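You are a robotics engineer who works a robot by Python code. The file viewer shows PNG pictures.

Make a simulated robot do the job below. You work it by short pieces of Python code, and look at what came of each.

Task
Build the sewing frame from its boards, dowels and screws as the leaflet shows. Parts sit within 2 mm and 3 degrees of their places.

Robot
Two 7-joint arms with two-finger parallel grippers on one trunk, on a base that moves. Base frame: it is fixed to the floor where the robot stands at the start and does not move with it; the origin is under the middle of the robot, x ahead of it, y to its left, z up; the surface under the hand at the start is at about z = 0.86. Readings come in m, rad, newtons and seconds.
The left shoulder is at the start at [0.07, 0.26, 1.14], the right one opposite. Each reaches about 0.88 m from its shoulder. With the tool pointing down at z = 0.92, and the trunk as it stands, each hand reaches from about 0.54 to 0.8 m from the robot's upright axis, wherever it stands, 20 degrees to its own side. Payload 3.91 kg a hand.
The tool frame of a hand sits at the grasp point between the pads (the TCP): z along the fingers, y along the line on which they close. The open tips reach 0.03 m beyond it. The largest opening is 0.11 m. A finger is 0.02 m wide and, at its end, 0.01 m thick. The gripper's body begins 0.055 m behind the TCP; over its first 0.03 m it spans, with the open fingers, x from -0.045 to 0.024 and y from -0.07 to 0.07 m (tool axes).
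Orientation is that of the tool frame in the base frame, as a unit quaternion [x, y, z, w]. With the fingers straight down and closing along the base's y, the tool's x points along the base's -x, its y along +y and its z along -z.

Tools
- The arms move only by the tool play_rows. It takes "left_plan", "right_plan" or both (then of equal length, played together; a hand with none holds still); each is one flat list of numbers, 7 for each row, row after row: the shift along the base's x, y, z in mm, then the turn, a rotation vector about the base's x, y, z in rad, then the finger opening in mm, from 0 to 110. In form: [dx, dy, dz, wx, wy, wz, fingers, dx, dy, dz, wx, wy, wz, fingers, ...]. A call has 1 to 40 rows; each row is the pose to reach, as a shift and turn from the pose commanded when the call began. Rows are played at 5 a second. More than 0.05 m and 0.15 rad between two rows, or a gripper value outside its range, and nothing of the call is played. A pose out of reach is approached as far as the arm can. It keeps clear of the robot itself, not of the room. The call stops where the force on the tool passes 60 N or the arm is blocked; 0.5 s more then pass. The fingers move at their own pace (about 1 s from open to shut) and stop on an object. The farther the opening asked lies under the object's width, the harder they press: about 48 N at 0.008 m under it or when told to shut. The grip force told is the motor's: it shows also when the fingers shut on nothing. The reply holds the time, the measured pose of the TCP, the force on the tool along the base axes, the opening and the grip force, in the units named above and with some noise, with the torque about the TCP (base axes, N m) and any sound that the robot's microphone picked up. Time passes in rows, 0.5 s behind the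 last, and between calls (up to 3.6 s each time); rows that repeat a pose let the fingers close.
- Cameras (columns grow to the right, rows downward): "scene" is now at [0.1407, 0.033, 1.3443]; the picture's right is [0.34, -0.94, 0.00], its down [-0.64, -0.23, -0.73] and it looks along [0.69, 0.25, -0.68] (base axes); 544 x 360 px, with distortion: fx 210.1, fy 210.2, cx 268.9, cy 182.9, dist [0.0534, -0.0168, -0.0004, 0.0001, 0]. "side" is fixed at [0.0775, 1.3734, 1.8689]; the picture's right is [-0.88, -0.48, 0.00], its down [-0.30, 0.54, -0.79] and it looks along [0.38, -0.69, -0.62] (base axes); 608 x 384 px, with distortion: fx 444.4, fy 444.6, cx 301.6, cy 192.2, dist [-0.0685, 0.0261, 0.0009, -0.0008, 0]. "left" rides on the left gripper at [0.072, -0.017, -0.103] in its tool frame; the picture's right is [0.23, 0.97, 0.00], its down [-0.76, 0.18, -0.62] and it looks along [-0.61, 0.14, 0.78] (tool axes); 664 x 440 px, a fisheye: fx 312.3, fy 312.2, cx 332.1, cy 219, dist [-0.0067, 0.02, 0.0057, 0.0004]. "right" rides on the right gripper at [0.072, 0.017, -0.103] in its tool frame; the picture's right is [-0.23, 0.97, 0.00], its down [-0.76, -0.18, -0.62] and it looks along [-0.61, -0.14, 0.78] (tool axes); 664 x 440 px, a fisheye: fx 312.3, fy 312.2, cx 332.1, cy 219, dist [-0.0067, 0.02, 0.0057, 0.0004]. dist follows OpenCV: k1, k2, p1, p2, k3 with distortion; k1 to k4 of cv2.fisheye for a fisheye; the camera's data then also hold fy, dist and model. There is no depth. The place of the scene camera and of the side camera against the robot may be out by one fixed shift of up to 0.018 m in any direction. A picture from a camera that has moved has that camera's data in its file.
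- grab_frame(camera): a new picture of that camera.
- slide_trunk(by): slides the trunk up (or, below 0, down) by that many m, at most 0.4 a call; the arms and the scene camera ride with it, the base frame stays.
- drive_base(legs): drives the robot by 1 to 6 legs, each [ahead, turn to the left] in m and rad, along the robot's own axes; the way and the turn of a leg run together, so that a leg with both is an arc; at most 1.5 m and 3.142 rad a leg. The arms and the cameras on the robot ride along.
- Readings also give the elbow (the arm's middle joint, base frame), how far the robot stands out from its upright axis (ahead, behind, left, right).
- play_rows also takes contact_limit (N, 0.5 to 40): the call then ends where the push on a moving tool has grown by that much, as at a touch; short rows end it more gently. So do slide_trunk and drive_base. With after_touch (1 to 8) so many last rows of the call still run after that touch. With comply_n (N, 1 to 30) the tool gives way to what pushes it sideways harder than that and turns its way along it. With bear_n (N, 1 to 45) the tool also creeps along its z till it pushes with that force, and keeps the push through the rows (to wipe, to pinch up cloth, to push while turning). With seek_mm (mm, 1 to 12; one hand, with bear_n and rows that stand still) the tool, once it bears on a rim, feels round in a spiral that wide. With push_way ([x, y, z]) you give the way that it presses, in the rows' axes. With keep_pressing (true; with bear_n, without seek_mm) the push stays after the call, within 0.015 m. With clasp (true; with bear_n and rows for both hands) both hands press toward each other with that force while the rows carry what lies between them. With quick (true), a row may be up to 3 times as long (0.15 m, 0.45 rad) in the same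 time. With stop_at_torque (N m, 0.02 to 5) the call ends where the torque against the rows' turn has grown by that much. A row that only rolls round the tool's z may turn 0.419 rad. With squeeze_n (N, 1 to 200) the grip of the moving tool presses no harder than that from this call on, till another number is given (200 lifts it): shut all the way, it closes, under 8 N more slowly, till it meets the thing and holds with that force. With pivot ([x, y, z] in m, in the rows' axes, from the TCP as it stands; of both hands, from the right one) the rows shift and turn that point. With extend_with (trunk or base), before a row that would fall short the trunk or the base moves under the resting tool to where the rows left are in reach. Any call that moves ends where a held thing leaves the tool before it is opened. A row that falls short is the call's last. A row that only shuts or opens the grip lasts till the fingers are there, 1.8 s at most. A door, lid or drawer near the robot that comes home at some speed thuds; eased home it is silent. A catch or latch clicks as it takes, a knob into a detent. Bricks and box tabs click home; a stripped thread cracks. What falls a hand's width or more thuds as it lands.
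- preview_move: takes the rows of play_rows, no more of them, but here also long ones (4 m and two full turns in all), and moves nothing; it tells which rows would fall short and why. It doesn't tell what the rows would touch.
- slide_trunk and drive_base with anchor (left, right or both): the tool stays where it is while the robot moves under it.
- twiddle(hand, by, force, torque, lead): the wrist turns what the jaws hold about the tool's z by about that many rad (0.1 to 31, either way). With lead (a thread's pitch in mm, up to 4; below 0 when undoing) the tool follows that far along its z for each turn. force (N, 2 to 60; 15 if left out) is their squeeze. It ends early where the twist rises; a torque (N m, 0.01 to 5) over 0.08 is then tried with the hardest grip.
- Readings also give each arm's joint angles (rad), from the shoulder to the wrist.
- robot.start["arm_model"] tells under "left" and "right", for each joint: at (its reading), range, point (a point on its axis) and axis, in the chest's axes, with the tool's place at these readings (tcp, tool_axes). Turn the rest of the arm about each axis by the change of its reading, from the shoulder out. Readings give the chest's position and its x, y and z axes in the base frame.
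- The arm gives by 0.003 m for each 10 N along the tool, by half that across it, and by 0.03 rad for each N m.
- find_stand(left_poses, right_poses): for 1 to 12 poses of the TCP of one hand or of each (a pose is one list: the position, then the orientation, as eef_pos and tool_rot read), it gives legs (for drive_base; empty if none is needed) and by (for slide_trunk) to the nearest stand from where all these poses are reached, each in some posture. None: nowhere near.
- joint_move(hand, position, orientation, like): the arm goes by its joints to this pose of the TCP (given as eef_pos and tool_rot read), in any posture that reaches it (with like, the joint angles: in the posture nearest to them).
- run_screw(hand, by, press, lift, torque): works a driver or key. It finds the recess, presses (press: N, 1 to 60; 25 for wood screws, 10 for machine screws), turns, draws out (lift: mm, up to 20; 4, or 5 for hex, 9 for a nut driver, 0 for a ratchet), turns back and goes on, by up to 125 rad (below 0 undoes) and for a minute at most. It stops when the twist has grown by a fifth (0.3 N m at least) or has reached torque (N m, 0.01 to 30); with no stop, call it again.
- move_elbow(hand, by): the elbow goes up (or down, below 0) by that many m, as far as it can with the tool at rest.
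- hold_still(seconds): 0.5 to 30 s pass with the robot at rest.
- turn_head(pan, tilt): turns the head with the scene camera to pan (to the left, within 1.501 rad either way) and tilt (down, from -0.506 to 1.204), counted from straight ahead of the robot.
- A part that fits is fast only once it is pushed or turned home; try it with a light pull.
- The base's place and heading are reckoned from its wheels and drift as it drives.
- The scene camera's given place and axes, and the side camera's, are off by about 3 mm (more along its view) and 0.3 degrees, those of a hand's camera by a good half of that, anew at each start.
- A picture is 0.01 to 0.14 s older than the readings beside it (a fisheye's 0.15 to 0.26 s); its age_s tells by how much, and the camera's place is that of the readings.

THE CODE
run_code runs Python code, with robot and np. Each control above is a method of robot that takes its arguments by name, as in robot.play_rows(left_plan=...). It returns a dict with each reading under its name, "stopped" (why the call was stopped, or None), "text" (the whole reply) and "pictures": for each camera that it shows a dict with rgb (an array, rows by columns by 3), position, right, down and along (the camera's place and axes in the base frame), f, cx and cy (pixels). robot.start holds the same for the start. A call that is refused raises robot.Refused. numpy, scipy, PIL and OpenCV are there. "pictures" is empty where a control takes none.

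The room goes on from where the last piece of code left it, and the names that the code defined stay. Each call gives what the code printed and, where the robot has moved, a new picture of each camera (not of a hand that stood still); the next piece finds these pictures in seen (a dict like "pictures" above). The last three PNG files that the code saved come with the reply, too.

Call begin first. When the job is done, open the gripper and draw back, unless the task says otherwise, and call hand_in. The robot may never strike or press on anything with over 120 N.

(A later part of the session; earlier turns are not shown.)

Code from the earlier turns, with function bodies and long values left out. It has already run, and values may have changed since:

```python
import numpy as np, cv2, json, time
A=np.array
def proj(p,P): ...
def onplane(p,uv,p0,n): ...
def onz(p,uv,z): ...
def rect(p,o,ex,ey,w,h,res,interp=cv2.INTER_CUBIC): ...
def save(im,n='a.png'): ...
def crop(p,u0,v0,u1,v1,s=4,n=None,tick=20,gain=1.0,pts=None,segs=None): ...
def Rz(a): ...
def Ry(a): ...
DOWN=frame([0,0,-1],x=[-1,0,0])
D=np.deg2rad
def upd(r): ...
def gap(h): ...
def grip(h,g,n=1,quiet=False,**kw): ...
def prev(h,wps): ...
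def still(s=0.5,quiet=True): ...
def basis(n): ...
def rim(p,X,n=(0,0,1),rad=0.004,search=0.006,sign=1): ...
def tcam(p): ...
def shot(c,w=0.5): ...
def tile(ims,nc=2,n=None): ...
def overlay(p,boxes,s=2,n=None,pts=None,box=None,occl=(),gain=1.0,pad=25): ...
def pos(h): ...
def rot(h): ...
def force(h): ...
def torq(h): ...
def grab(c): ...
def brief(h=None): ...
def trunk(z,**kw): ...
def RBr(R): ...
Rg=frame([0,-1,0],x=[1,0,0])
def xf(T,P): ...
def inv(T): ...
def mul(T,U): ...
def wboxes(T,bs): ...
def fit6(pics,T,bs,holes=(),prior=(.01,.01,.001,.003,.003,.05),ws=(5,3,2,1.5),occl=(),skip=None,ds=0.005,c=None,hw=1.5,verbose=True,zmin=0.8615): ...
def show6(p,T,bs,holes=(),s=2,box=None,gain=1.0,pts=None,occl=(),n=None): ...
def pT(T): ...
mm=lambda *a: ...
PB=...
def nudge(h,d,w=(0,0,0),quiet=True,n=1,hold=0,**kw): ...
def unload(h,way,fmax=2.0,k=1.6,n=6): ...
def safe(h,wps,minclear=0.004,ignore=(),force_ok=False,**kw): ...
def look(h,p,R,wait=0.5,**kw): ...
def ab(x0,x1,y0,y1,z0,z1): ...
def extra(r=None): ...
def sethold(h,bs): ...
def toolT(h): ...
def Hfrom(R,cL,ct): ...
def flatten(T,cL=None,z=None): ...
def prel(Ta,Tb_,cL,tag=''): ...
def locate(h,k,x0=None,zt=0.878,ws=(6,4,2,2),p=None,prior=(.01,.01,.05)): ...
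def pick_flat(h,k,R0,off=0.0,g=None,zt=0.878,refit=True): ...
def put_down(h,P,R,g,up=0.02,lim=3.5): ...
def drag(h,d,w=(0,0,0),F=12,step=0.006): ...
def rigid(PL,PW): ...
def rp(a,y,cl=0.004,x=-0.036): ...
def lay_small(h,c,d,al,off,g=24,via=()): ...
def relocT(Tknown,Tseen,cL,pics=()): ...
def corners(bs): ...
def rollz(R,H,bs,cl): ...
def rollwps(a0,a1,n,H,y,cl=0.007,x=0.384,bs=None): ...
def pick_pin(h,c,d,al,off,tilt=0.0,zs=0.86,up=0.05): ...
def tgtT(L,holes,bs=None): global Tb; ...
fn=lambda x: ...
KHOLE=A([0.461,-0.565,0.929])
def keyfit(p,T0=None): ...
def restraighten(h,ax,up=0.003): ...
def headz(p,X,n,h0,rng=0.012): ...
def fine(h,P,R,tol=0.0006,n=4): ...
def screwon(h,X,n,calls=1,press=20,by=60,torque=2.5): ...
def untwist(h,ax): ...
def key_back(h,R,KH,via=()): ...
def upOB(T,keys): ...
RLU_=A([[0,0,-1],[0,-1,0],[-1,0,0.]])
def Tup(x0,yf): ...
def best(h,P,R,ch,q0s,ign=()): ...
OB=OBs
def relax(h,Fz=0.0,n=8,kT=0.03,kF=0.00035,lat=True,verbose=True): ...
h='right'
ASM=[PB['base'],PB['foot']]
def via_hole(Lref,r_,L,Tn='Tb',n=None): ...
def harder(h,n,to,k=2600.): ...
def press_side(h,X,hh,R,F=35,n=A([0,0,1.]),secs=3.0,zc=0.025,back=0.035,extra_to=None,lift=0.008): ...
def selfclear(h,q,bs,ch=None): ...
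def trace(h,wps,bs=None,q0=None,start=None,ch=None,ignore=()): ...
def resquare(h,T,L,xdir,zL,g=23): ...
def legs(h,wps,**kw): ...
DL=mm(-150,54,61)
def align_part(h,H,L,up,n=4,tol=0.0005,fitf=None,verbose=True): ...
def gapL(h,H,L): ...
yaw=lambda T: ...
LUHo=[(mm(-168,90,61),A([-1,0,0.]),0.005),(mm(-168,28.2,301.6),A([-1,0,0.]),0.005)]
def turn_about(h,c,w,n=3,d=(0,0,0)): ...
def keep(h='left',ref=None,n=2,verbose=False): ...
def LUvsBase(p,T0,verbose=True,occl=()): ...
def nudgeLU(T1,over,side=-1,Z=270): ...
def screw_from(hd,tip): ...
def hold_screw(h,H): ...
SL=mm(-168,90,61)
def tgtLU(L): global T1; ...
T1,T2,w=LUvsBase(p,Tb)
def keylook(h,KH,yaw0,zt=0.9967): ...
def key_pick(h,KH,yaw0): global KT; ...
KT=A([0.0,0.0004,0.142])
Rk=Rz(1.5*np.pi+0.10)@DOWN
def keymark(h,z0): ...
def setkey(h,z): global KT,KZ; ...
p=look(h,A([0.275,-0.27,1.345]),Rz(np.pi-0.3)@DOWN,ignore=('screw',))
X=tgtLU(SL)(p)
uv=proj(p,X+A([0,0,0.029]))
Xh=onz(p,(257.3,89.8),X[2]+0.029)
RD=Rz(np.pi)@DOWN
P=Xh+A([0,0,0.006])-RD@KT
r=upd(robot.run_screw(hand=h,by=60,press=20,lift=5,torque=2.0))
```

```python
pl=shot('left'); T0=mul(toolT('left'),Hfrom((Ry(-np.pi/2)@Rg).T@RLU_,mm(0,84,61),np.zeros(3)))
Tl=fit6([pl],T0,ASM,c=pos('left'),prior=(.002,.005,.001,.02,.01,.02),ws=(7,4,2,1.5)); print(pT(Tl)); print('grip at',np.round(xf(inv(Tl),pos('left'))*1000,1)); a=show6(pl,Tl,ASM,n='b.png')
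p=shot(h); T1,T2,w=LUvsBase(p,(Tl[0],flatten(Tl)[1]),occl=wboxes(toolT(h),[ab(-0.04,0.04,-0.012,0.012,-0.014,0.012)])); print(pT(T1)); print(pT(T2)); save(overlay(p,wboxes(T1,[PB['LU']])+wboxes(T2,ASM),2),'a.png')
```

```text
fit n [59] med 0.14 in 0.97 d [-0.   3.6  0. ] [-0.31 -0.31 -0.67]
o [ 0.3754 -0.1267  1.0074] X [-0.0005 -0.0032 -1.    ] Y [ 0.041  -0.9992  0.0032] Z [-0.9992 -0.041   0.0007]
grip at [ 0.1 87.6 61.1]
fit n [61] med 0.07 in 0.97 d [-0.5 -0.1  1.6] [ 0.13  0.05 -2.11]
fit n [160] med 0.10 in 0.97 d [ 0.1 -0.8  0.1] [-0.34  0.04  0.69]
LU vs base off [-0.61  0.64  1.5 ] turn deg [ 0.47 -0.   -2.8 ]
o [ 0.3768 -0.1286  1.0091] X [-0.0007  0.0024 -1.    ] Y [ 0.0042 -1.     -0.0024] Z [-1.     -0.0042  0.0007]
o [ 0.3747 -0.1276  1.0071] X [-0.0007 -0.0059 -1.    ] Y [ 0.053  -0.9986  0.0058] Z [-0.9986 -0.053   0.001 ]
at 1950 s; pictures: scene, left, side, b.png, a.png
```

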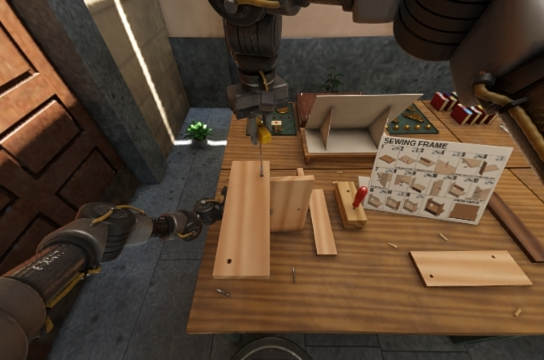

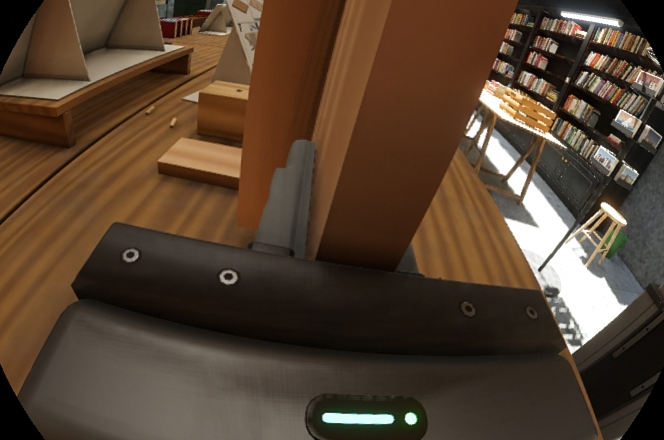

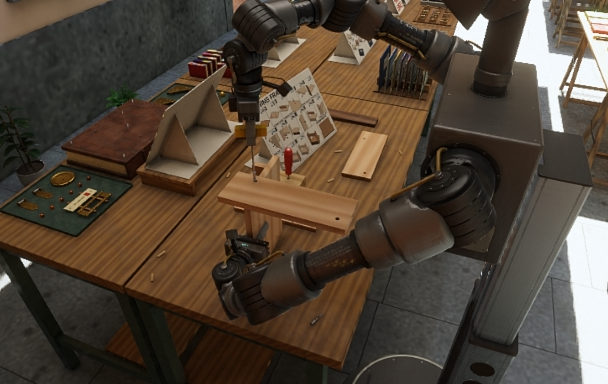

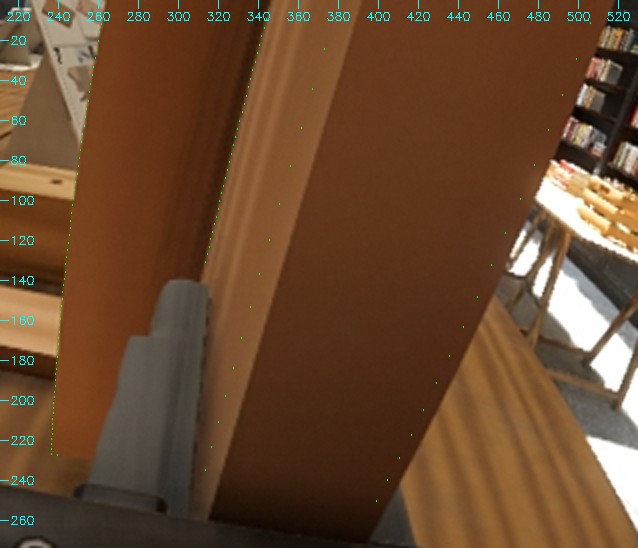

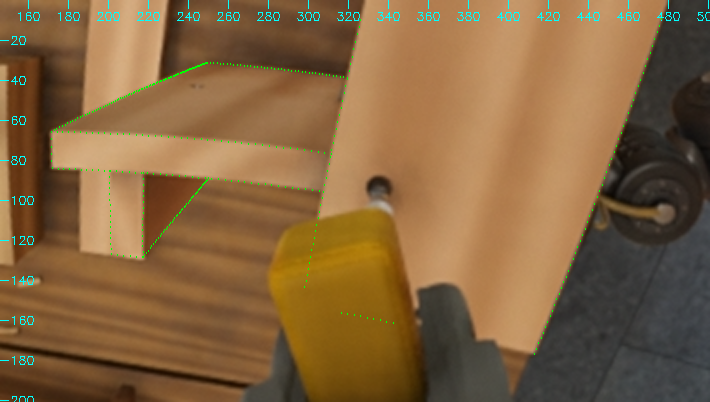

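```python
nudge(h,[0,0,0.012],n=2); Tb=flatten(T2,DL); obs=[]; ims=[]
for P,a in (((0.275,-0.27,1.345),np.pi-0.3),((0.33,-0.16,1.34),1.0)):
    safe(h,[(pos(h)*A([1,1,0])+A([0,0,1.35]),rot(h))],quiet=True,ignore=('screw',))
    p=look(h,A(P),Rz(a)@DOWN,ignore=('screw',)); T1,T2,w=LUvsBase(p,Tb,occl=wboxes(toolT(h),[ab(-0.04,0.04,-0.012,0.012,-0.014,0.012)]),verbose=False)
    Xp_=xf(T2,mm(-168-27,90,61)); uv=proj(p,Xp_); ims.append(crop(p,uv[0]-25,uv[1]-25,uv[0]+25,uv[1]+25,12,tick=10,pts=[uv,proj(p,xf(T2,SL)),proj(p,xf(T1,SL))])); obs.append((p,T1,T2))
tile(ims,2,'a.png');
```

```text
LU vs base off [-0.03  1.42  1.51] turn deg [ 0.47  0.01 -2.69]
Traceback (most recent call last):
  File "code186", line 4, in <module>
    p=look(h,A(P),Rz(a)@DOWN,ignore=('screw',)); T1,T2,w=LUvsBase(p,Tb,occl=wboxes(toolT(h),[ab(-0.04,0.04,-0.012,0.012,-0.014,0.012)]),verbose=False)
Exception: right hand would fall short: row 1 (row 1: the arm would meet the robot's body; short by 0.014 m and 0.209 rad; no clear posture reaches the last pose from here; it does with the base 0.1 m ahead and 0.0 to the left; it does with the tool turned by [0.105, 0.244, 0.0] rad about the base axes; with extend_with the robot looks for a place from which the rows are in reach)
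at 1964 s; pictures: scene, right, left, side
```

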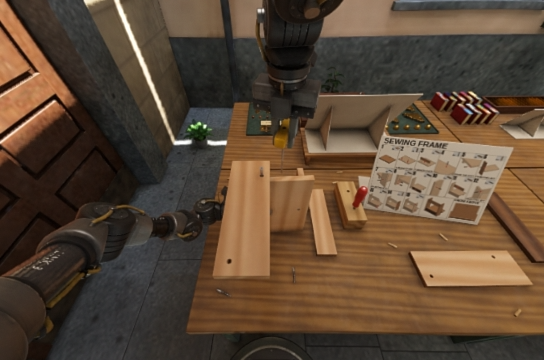

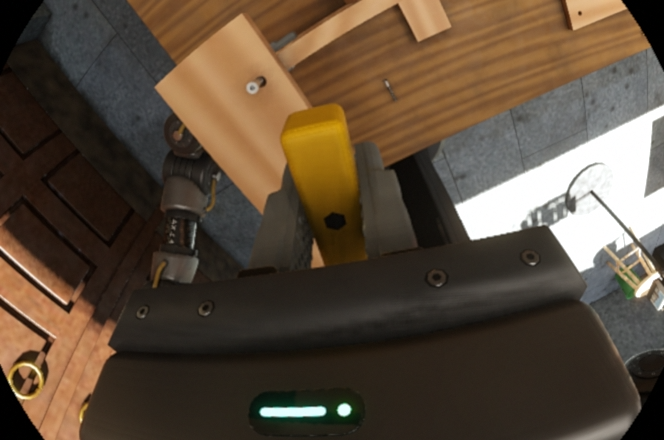

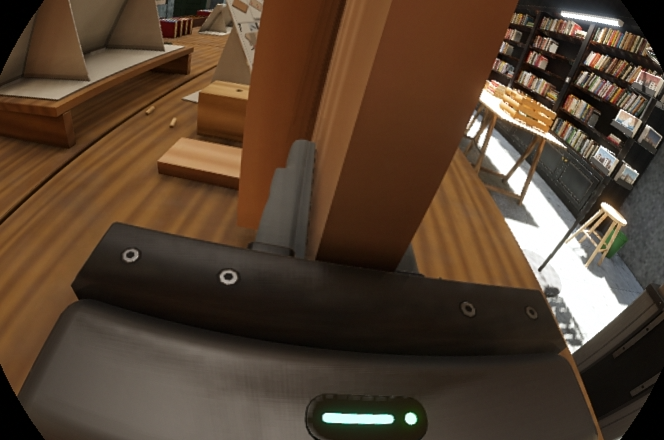

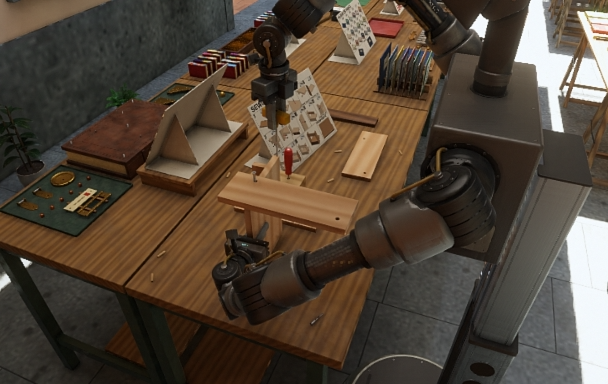

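```python
KOC=lambda:wboxes(toolT(h),[ab(-0.04,0.04,-0.012,0.012,KZ-0.001,KZ+0.025)])
p=look(h,A([0.35,-0.28,1.335]),Rz(1.8)@DOWN,ignore=('screw',)); T1,T2,w=LUvsBase(p,Tb,occl=KOC(),verbose=False)
Xp_=xf(T2,mm(-168-27,90,61)); uv=proj(p,Xp_); ims.append(crop(p,uv[0]-25,uv[1]-25,uv[0]+25,uv[1]+25,12,tick=10,pts=[uv,proj(p,xf(T2,SL)),proj(p,xf(T1,SL))])); obs.append((p,T1,T2))
tile(ims,2,'a.png'); save(overlay(p,wboxes(T1,[PB['LU']])+wboxes(T2,ASM),2),'b.png')
```

```text
LU vs base off [-0.75  1.38  0.32] turn deg [-0.28  0.31  1.28]
at 1973 s; pictures: scene, right, left, side, a.png, b.png
```

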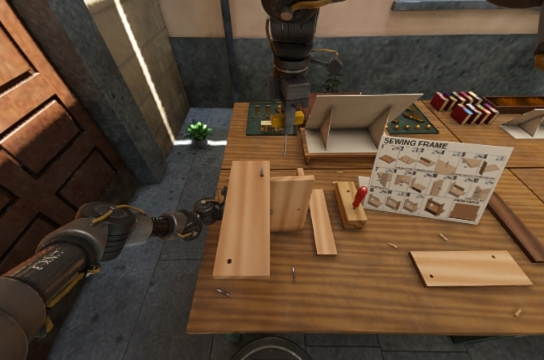

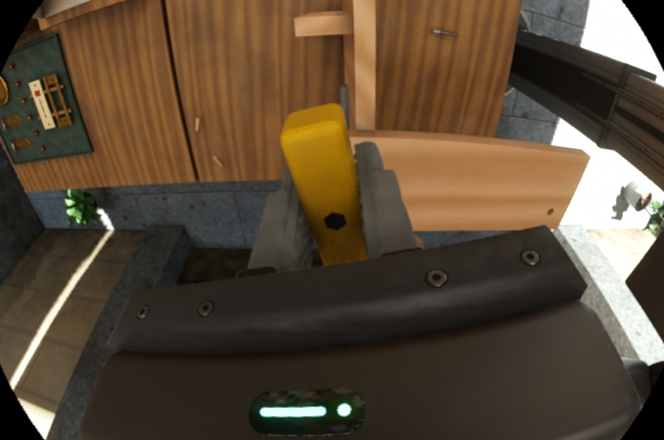

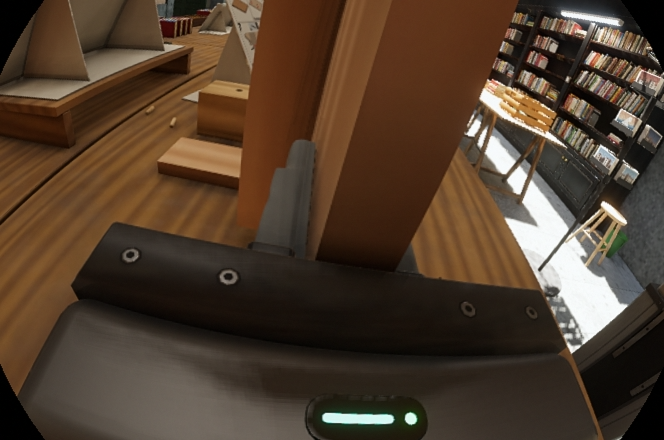

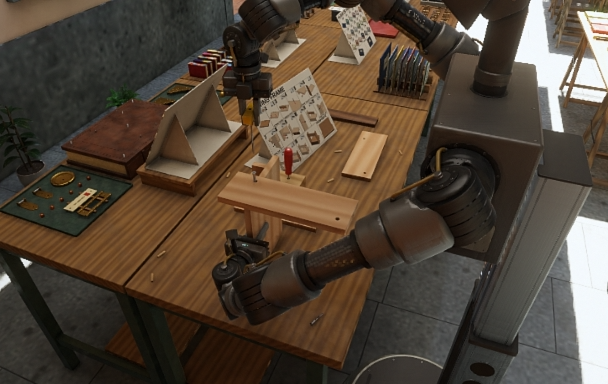

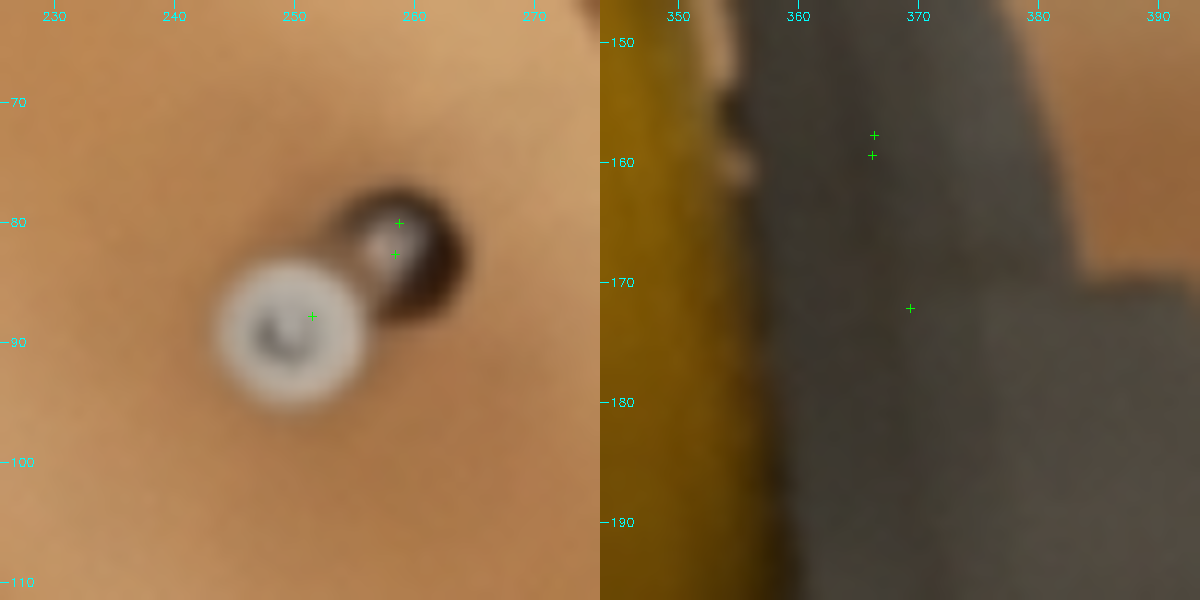

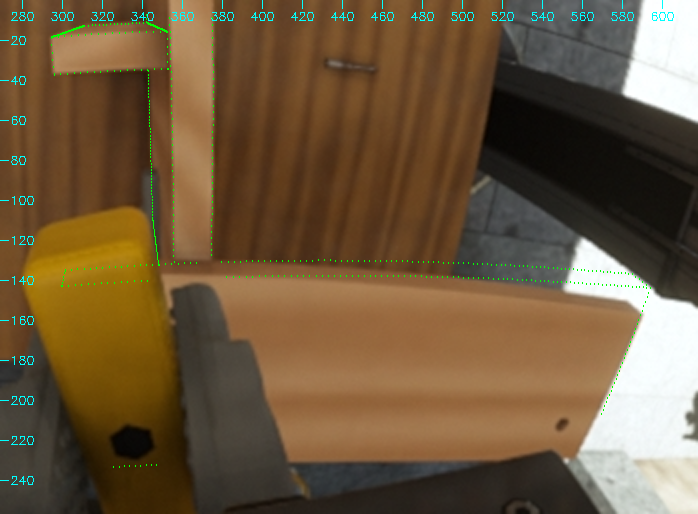

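```python
p,T1,T2=obs[0]; Xh=onz(p,(249.7,89.3),xf(T1,SL)[2]+0.0275); X=A([Xh[0],Xh[1],xf(T1,SL)[2]]); print(Xh)
RD=Rz(np.pi)@DOWN; P=Xh+A([0,0,0.006])-RD@KT
legs(h,[(A([0.34,-0.26,1.35]),Rz(2.4)@DOWN),(P+A([0,0,0.012]),RD)],ignore=('screw',)); fine(h,P,RD); print(np.round((xf(toolT(h),KT)-Xh)*1000,1))
r=upd(robot.run_screw(hand=h,by=60,press=15,lift=5,torque=2.0)); brief(); extra(); print(np.round((xf(toolT(h),KT)-X)*1000,1)); keymark(h,KZ)
```

```text
[ 0.3169 -0.2185  1.2047]
[ 0. -0.  6.]
left p [ 0.3157 -0.2167  1.0072] z [ 0.043 -0.999 -0.004] x [ 0.02  -0.003  1.   ] gap 0.0177 47.7 F [-0.5 -0.1 -2.4] T [-0.19 -0.21 -0.2 ] j [ 0.97  0.35 -2.07  0.98  0.75  0.8  -1.73]
right p [ 0.3183 -0.2203  1.3214] z [ 0.008  0.009 -1.   ] x [-0.76  -0.649 -0.012] gap 0.021 48.4 F [ 1.  -0.4 -0.5] T [-0.02 -0.03 -0.02] j [ 2.04 -0.16 -1.81  1.14 -1.48  0.54  2.14]
  >> turned: 11.798
[ 2.1 -0.5 26.8]
mark [334.7 220.9] -> z -12.8 y 0.5 gap 0.021
at 2032 s; pictures: scene, right, left, side
```

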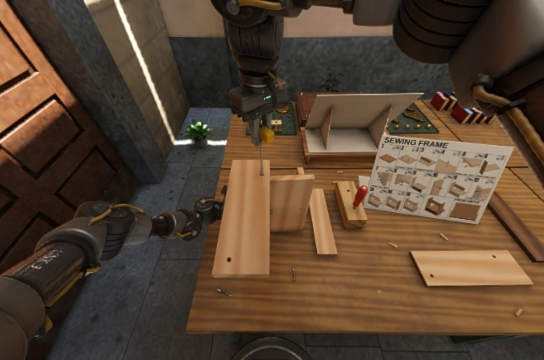

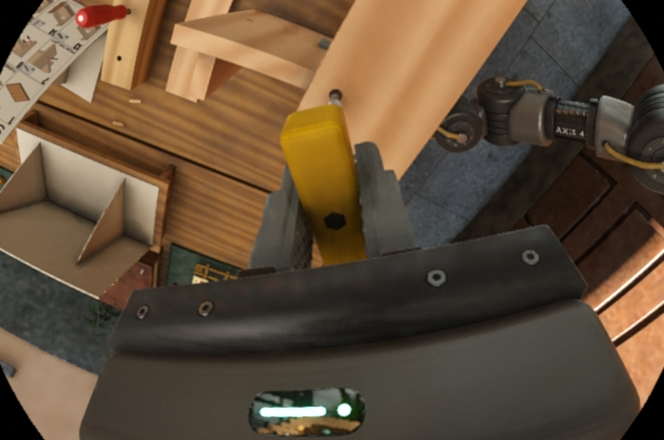

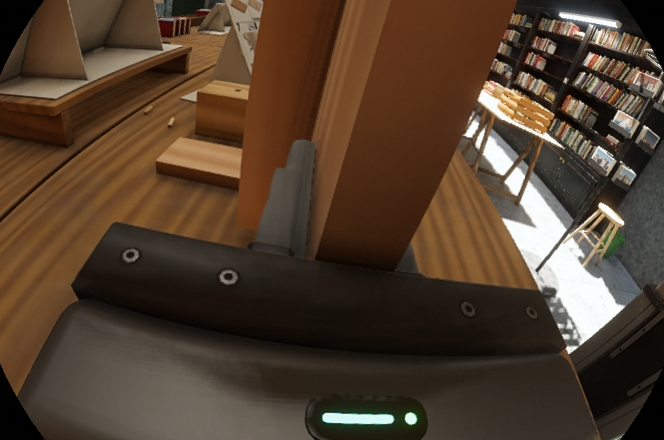

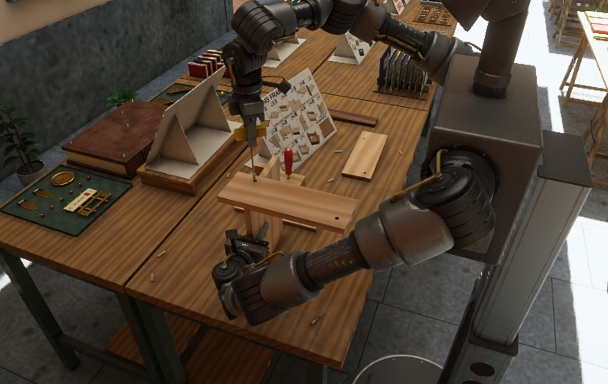

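```python
r=screwon(h,X,A([0,0,1.]),1,press=15,by=10)
def lookLU():
    global T1,T2
    nudge(h,[0,0,max(0.002,1.345-pos(h)[2])],n=2)
    p=look(h,A([0.275,-0.27,1.345]),Rz(np.pi-0.3)@DOWN,ignore=('screw',)); oc=KOC()
    T1=fit6([p],T1,[PB['LU']],LUHo,c=xf(T1,DL),prior=(.004,.004,.002,.01,.01,.04),ws=(7,4,2,1.5),verbose=False,occl=oc)
    T2=fit6([p],flatten(T2,DL),ASM,c=xf(T2,DL),prior=(.004,.004,.002,.005,.005,.03),ws=(5,3,2,1.5),occl=wboxes(T1,[PB['LU']])+oc,verbose=False); d,w=prel(T2,T1,DL,'LU vs base'); print('yaw LU %.2f base %.2f left %.2f'%(yaw(T1),yaw(T2),np.rad2deg(rot('left')[0,2])))
    return p,w
p,w=lookLU(); save(overlay(p,wboxes(T1,[PB['LU']])+wboxes(T2,ASM),2),'b.png')
for Z in (270,230,200):
    P=xf(T1,mm(-159,-10,Z))+A([0,0,KT[2]-0.006]); print(Z,np.round(P,3),prev(h,[(P,Rz(np.pi)@DOWN)])[:100])
```

```text
>> turned: 2.269
tip [ 4.2 -1.1 24.3] gap 0.021 F [ 0.4  0.1 -0.3] [-0.01 -0.02  0.  ] stopped None | other [ 0.3174 -0.2159  1.0071]
LU vs base off [0.01 1.67 1.71] turn deg [ 0.6  -0.06 -2.66]
yaw LU 0.33 base 3.00 left 3.08
270 [ 0.107 -0.12   1.281] every row is in reach
230 [ 0.147 -0.119  1.281] every row is in reach
200 [ 0.177 -0.119  1.281] every row is in reach
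at 2098 s; pictures: scene, right, side, b.png
```

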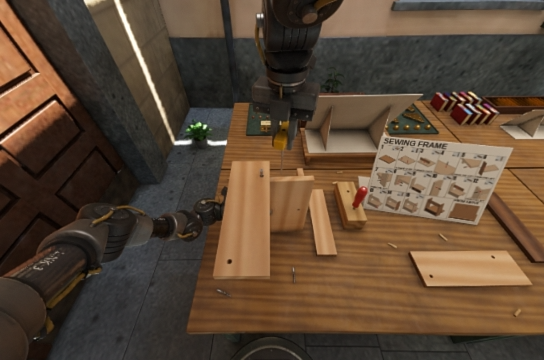

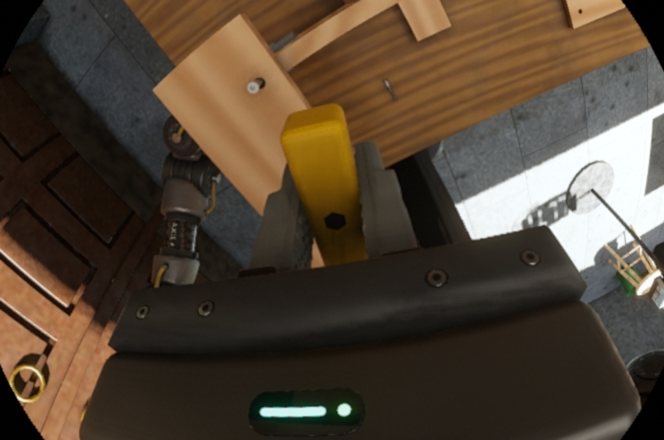

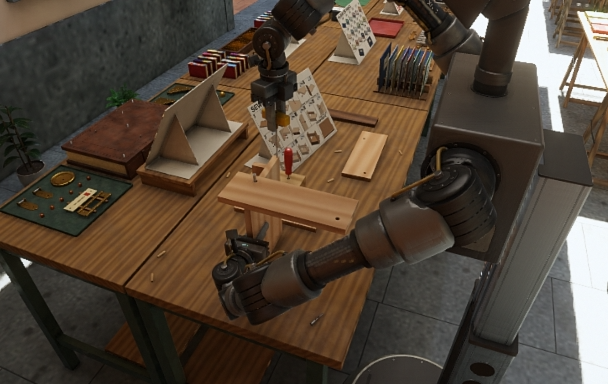

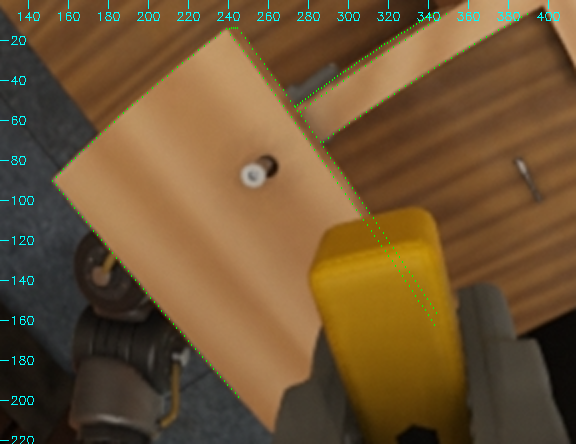

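```python
def pushLU(ang,Z=260):
    side=-1 if ang>0 else 1; over=abs(ang)*(Z-61)/1000
    n=T1[1][:,1]*(-side); Rr=Rz(np.pi)@DOWN; Ye=0 if side<0 else 112
    Pc=xf(T1,mm(-159+5,Ye,Z))-n*0.0023-Rr@KT
    safe(h,[(Pc-n*0.012+A([0,0,0.045]),Rr)],quiet=True,ignore=('screw',)); safe(h,[(Pc-n*0.008,Rr)],quiet=True,step=0.01,ignore=('LU',)); fine(h,Pc-n*0.004,Rr,n=2)
    e=(Pc+n*over-pos(h))@n; nudge(h,n*(e-0.001),n=max(2,int(e/0.0015))); still(0.5)
    e=(Pc+n*over-pos(h))@n; nudge(h,n*np.clip(e,0,0.0015),n=1,hold=1); still(0.5); print('pushed to',round((pos(h)-Pc)@n*1000,1),'of',round(over*1000,1),np.round(force(h),1))
    nudge(h,-n*(over+0.008),n=4); nudge(h,[0,0,0.05],n=3)
OB['LU']=wboxes(T1,[PB['LU']]); upOB(T2,('base','foot'))
pushLU(D(2.66)); T1=(T2[0],T2[1]); p,w=lookLU(); X=xf(T1,SL); hz=headz(p,X,A([0,0,1.]),0.02); print(hz)
uv=proj(p,X+A([0,0,hz[0]])); crop(p,uv[0]-25,uv[1]-25,uv[0]+25,uv[1]+25,12,'a.png',tick=10,pts=[uv,proj(p,X)]);
```

```text
(elbow [ 0.11 -0.36  1.64] model [ 0.07 -0.36  1.68] [(2, 0.06)] )
pushed to 8.9 of 9.2 [ 0.2 -0.3 -1.4]
LU vs base off [-0.28  0.38  0.62] turn deg [ 0.33 -0.09 -0.87]
yaw LU 2.05 base 2.92 left 2.85
(np.float64(0.022199999999999914), np.float32(40.69542))
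at 2122 s; pictures: scene, left, side, a.png
```

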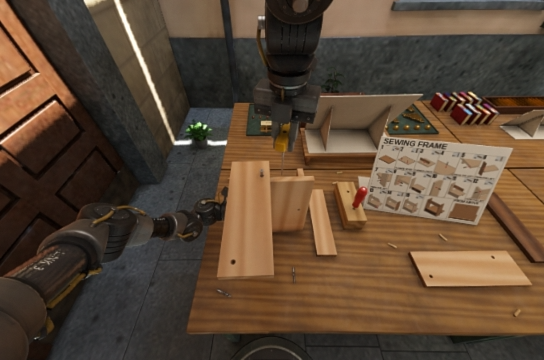

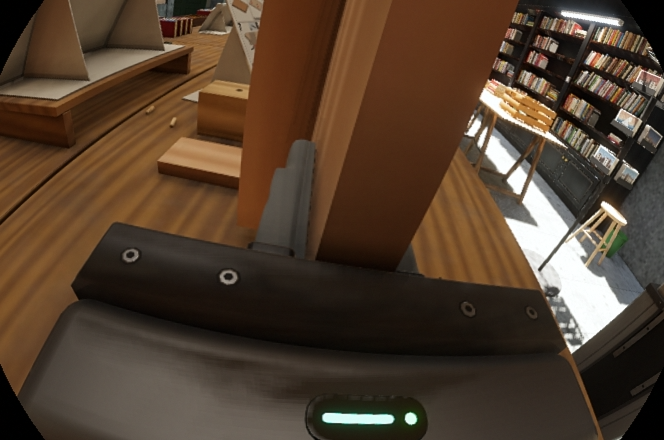

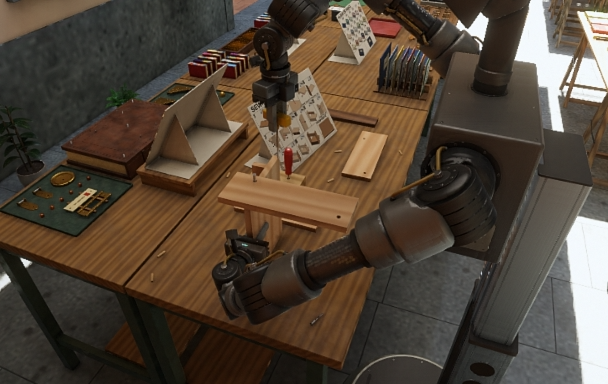

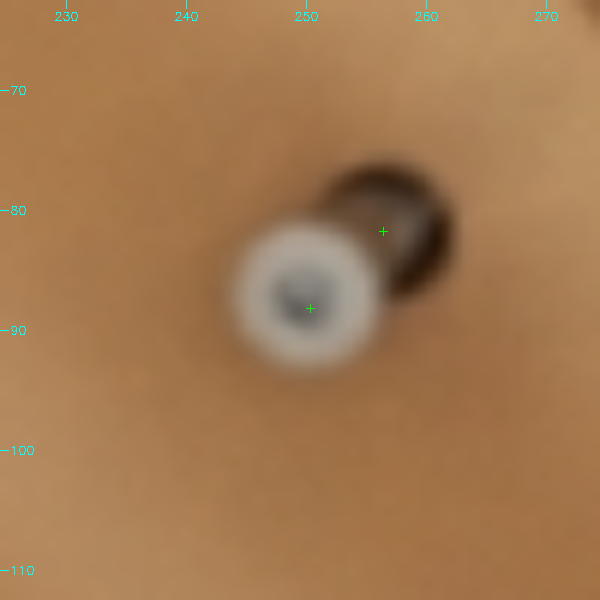

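```python
Xh=onz(p,(249.8,87.0),X[2]+0.021); X=A([Xh[0],Xh[1],X[2]]); P=Xh+A([0,0,0.006])-RD@KT
legs(h,[(P+A([0,0,0.012]),RD)],ignore=('screw',)); fine(h,P,RD)
r=screwon(h,X,A([0,0,1.]),3,press=15); brief('left'); keymark(h,KZ)
```

```text
>> turned: 9.442
tip [ 1.2  0.6 23.7] gap 0.021 F [-0.1  0.7 -0.9] [ 0.02  0.01 -0.02] stopped None | other [ 0.3175 -0.216   1.0079]
  >> turned: 0.0
tip [-2.7 -0.8 21.4] gap 0.021 F [-0.1 -0.3  2. ] [-0.01 -0.02  0.03] stopped the bit has found no recess | other [ 0.3174 -0.2152  1.0083]
left p [ 0.3174 -0.2152  1.0083] z [ 0.048 -0.999 -0.003] x [ 0.005 -0.003  1.   ] gap 0.0177 48.3 F [ 1.7  1.5 -0. ] T [ 0.84 -0.49 -0.05] j [ 0.96  0.34 -2.06  0.95  0.76  0.81 -1.74]
STOPPED: the bit has found no recess
mark [334.8 214.8] -> z -9.1 y 0.5 gap 0.021
at 2248 s; pictures: scene, right, left, side
```

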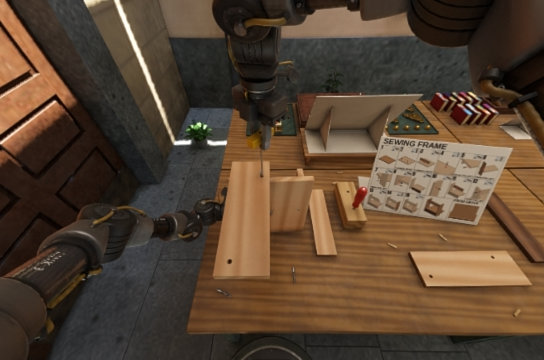

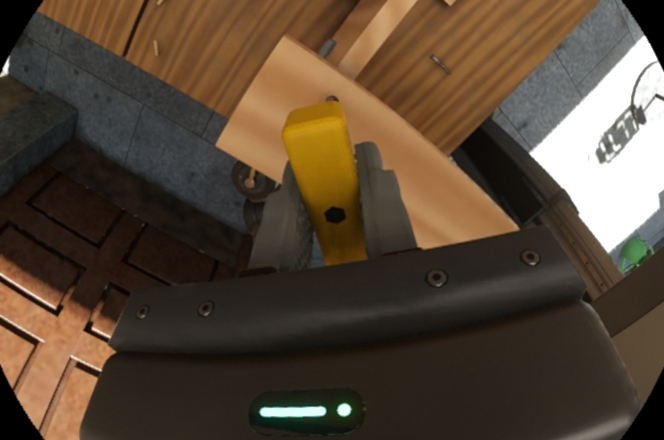

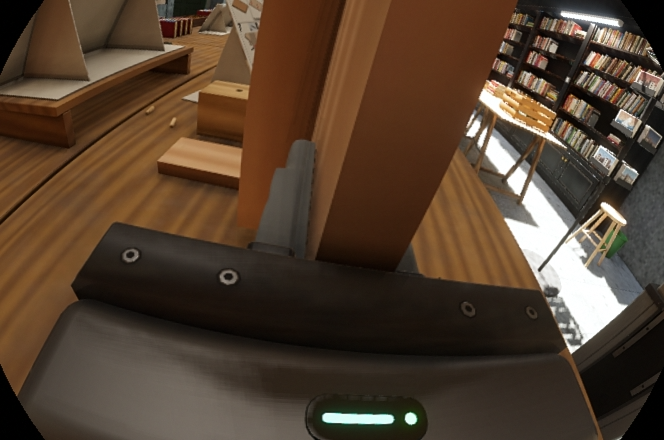

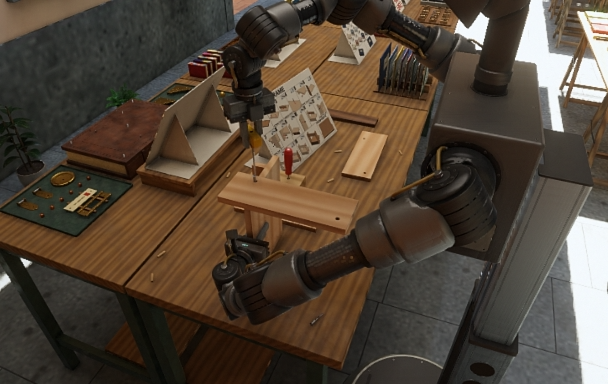

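```python
setkey(h,-0.0091); nudge(h,[0,0,0.03],n=3)
def tipviews(h,P,yaws):
    KP=[]
    for a in yaws:
        safe(h,[(A(P),Rz(a)@DOWN)],quiet=True,ignore=('screw',)); still(0.5); q=grab('scene'); KP.append((q,toolT(h)))
    return KP
KP=tipviews(h,[0.15,-0.40,1.43],(np.pi*0.5,np.pi,np.pi*1.5))
ims=[]
for q,TT in KP:
    uv=proj(q,xf(TT,[0,0,0.085])); ims.append(crop(q,uv[0]-22,uv[1]-40,uv[0]+28,uv[1]+35,8,tick=10,pts=proj(q,xf(TT,[[0,0,0.04],KT]))))
    print(proj(q,xf(TT,[[0,0,0.04],KT,KT+[0.002,0,0],KT+[0,0.002,0]])).round(2).tolist())
tile(ims,3,'a.png');
```

```text
(elbow [ 0.06 -0.64  1.71] model [ 0.1  -0.64  1.67] [(5, 0.01)] )
[[368.05, 165.39], [352.4, 197.71], [353.51, 197.72], [352.68, 198.59]]
[[367.49, 164.98], [351.92, 197.31], [351.64, 196.45], [353.03, 197.32]]
[[366.61, 166.02], [350.61, 198.03], [349.49, 198.02], [350.33, 197.16]]
at 2264 s; pictures: scene, right, left, side, a.png
```

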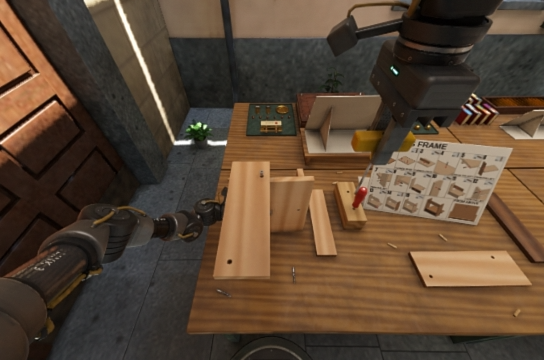

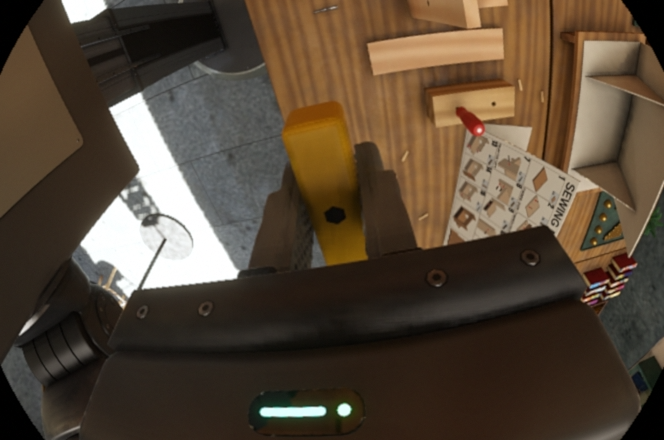

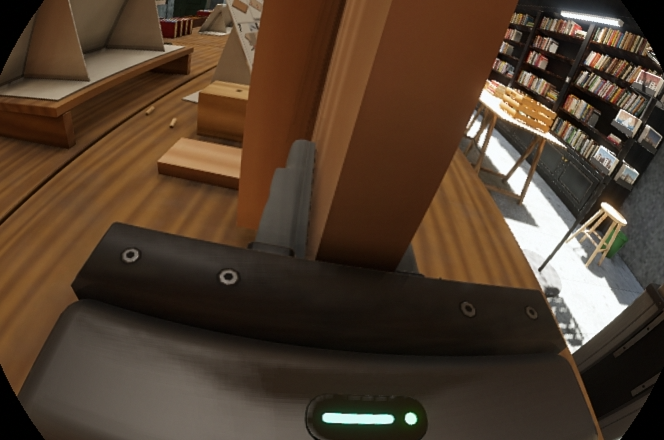

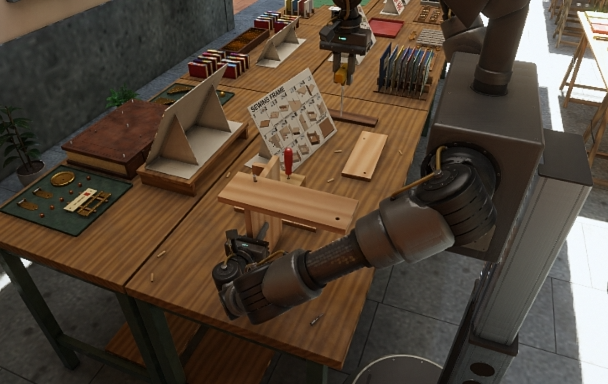

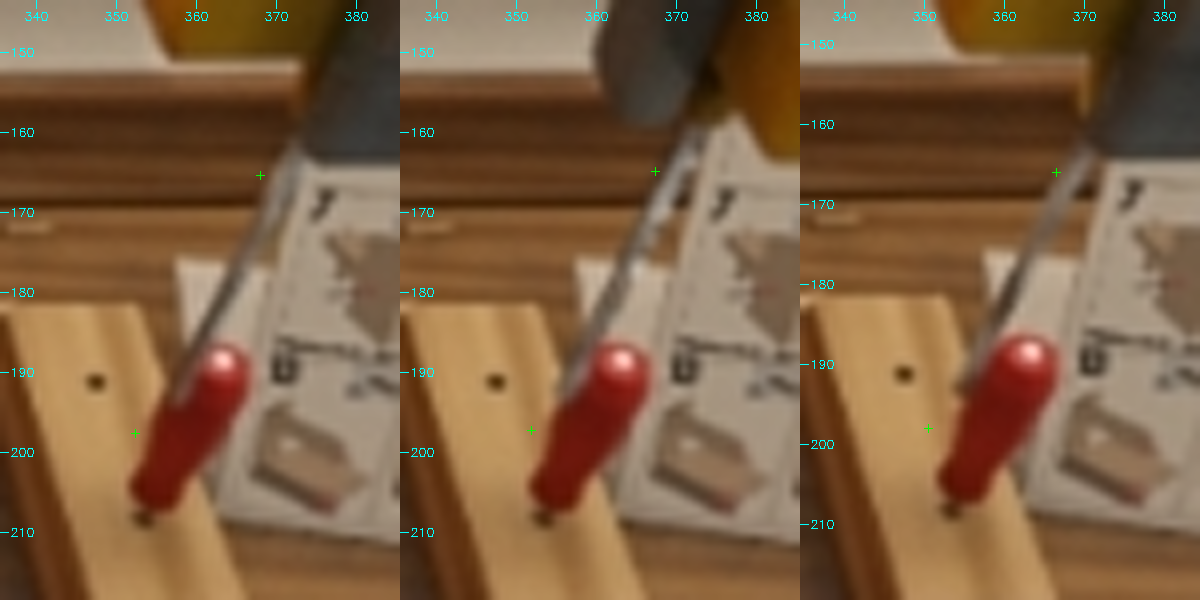

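```python
src='''
def findhead(p,Xh,n,rng=0.006):
    e1,e2=basis(n); res=0.0002; hw=rng+0.008
    im=rect(p,Xh-hw*e1-hw*e2,e1,e2,2*hw,2*hw,res).astype(np.float32)
    sat=(im[...,0]-im[...,2])/(im.sum(-1)+30)*3; g=im.mean(-1)
    k=int(0.0075/res); ky,kx=np.mgrid[-k:k+1,-k:k+1]; kr=np.hypot(kx,ky)*res
    f=lambda a,b:((kr>=a)&(kr<b)).astype(np.float32)/((kr>=a)&(kr<b)).sum()
    s1=cv2.filter2D(sat,-1,f(0.0053,0.007)-f(0,0.0046)); s2=cv2.filter2D(np.log(g+15),-1,f(0.0027,0.0043)-f(0,0.0017))
    sc=s1/0.3+s2/0.5; N=im.shape[0]; yy,xx=np.mgrid[:N,:N]; sc[np.hypot(xx-hw/res,yy-hw/res)*res>rng]=-9
    y0,x0=np.unravel_index(sc.argmax(),sc.shape); return Xh-hw*e1-hw*e2+x0*res*e1+y0*res*e2,sc.max()
KOFF=A([0.0007,0.0003,0])
def aimkey(h,Xh,R,n=A([0,0,1.]),show=None,ign=('screw',)):
    P=Xh+n*0.012-R@KT
    nudge(h,n*0.006); safe(h,[(P-R[:,0]*0.045+R[:,1]*0.0,R)],quiet=True,ignore=ign)
    p=shot(h); tp=tcam(p); m=rim(tp,A([0,0.0002,KZ]),(0,0,-1),rad=0.0039,search=0.005); z=onplane(tp,m[0],[0,0,0],[1,0,0])[2]
    if abs(z-KZ)>0.0008: print('  key slid to %.1f'%(z*1000))
    setkey(h,z); X2,sc=findhead(p,Xh,n); print('  head',np.round((X2-Xh)*1000,1),'score %.2f'%sc)
    uv=proj(p,X2); im=crop(p,uv[0]-20,uv[1]-20,uv[0]+20,uv[1]+20,8,tick=10,pts=[uv])
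    if sc<0.5: save(im,'a.png'); raise Exception('head unsure')
    P=X2+n*0.0055-R@(KT+KOFF); safe(h,[(P+n*0.004,R)],quiet=True,step=0.02,ignore=ign); fine(h,P,R,n=3)
    return X2,im
def drivescrew(h,X,hz,R,until,calls=4,n=A([0,0,1.]),press=15):
    ims=[]
    for i in range(calls):
        Xh,im=aimkey(h,X+n*hz,R,n); X=Xh-n*hz; ims.append(im)
        by=float(np.clip((hz-until)/0.000477,1.0,60))
        r=upd(robot.run_screw(hand=h,by=by,press=press,lift=5,torque=2.0)); t=float(r.get('turned',0)); hz-=t*0.000477
        print('turned %.1f head now %.1f'%(t,hz*1000),'tip',np.round((xf(toolT(h),KT)-X)*1000,1),r['stopped'],np.round(force(h),1))
        if hz<until+0.0006 or (r['stopped'] and 'recess' not in r['stopped']): break
        if force(h)@n>3: unload(h,-n)
    tile(ims,min(4,len(ims)),'c.png'); return X,hz,r
'''
exec(src); open('lib27.py','w').write(src)
safe(h,[(A([0.24,-0.30,1.37]),Rz(np.pi)@DOWN)],quiet=True,ignore=('screw',))
hz=0.0165; X,hz,r=drivescrew(h,X,hz,RD,0.004,calls=3); brief('left')
```

```text
key slid to -1.8
  head [-0.8  0.   0. ] score 2.07
turned 0.0 head now 16.5 tip [-3.5  4.2 20.8] the bit has found no recess [-0.2 -0.2  2.9]
  head [0.8 1.2 0. ] score 1.49
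turned 5.7 head now 13.8 tip [ 0.3 -1.7 18.1] None [-0.5 -0.  -0.5]
  head [ 0.4 -1.   0. ] score 2.03
turned 2.9 head now 12.4 tip [-0.1 -0.9 12.5] the grip bears no more twist [ 1.3  1.4 -0.6]
left p [ 0.3158 -0.2164  1.0076] z [ 0.043 -0.999 -0.005] x [ 0.014 -0.005  1.   ] gap 0.0178 47.7 F [-3.3 -2.1 -2.9] T [ 0.38 -0.59 -0.23] j [ 0.97  0.34 -2.07  0.96  0.75  0.81 -1.73]
STOPPED: the grip bears no more twist
at 2474 s; pictures: scene, right, left, side, c.png
```

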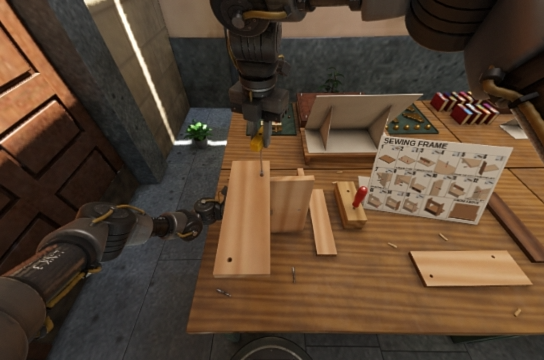

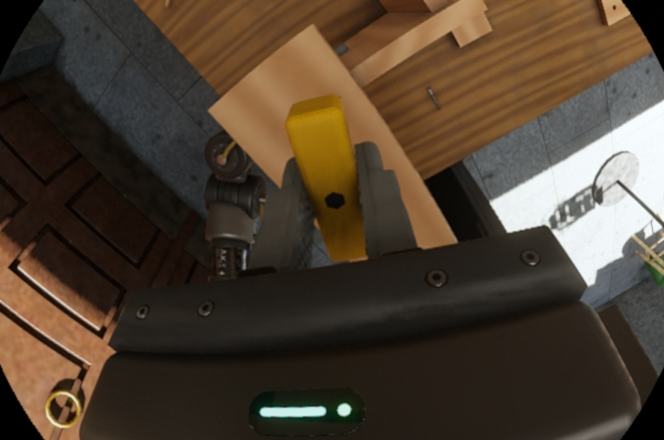

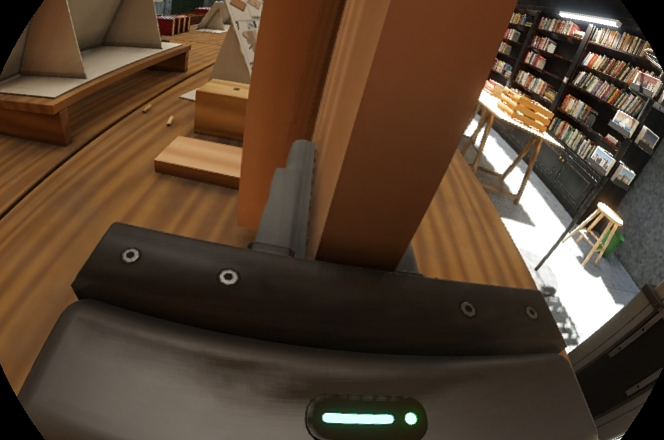

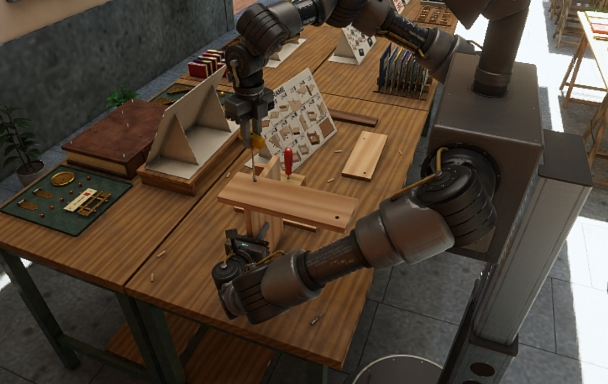

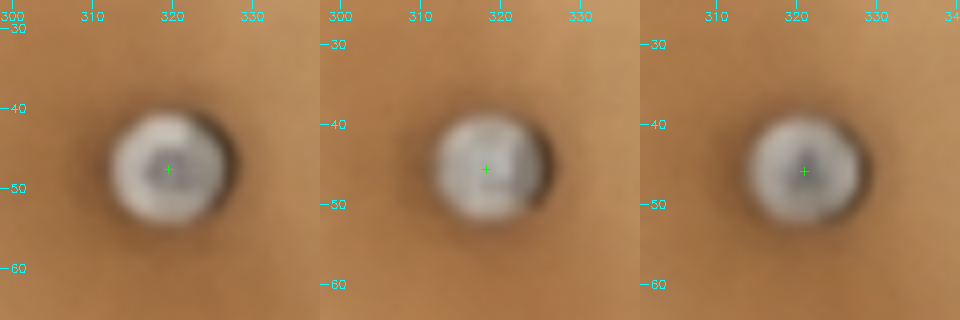

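```python
setkey(h,keymark(h,-0.0)); still(0.5); print(np.round((xf(toolT(h),KT)-X)*1000,1),np.round(torq(h),2))
def reseat(h,n,to=-0.022):
    global KZ
    grip(h,0,3,squeeze_n=4,quiet=True); d=KZ-to
    r=nudge(h,-n*(d+0.004),n=int(d/0.0015)+3,contact_limit=20); print('reseat',bool(r['stopped']),np.round(force(h),1))
    grip(h,0,3,squeeze_n=200,quiet=True); unload(h,-n,3); 
    p=shot(h); uv=proj(tcam(p),A([0,0.0003,to])); 
    best=None
    for z0 in np.arange(to-0.004,KZ+0.003,0.004):
        m=rim(tcam(p),A([0,0.0002,z0]),(0,0,-1),rad=0.0039,search=0.003)
        if best is None or m[3]+abs(m[2]-0.0078)*200<best[3]+abs(best[2]-0.0078)*200: best=m
    z=onplane(tcam(p),best[0],[0,0,0],[1,0,0]); print('mark',np.round(best[0],1),np.round(z*1000,1)); setkey(h,z[2]); return p
p=reseat(h,A([0,0,1.])); brief(h); print(np.round((xf(toolT(h),KT)-X)*1000,1)); crop(p,230,60,450,290,4,'a.png');
```

```text
mark [334.6 200.3] -> z 0.4 y 0.5 gap 0.021
[-1.  -0.8 10.1] [ 0.07 -0.11  0.05]
reseat False [0.1 0.9 9.6]
mark [334.5 236.6] [  0.    0.4 -21.5]
right p [ 0.3159 -0.2197  1.2958] z [ 0.018  0.004 -1.   ] x [ 0.925 -0.381  0.015] gap 0.0209 44.2 F [ 0.6  1.7 -0.3] T [ 0.08 -0.   -0.02] j [ 2.09 -0.15 -1.99  1.3  -1.22  0.61  0.27]
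[-0.6 -0.3  9.7]
at 2485 s; pictures: scene, right, left, side, a.png
```

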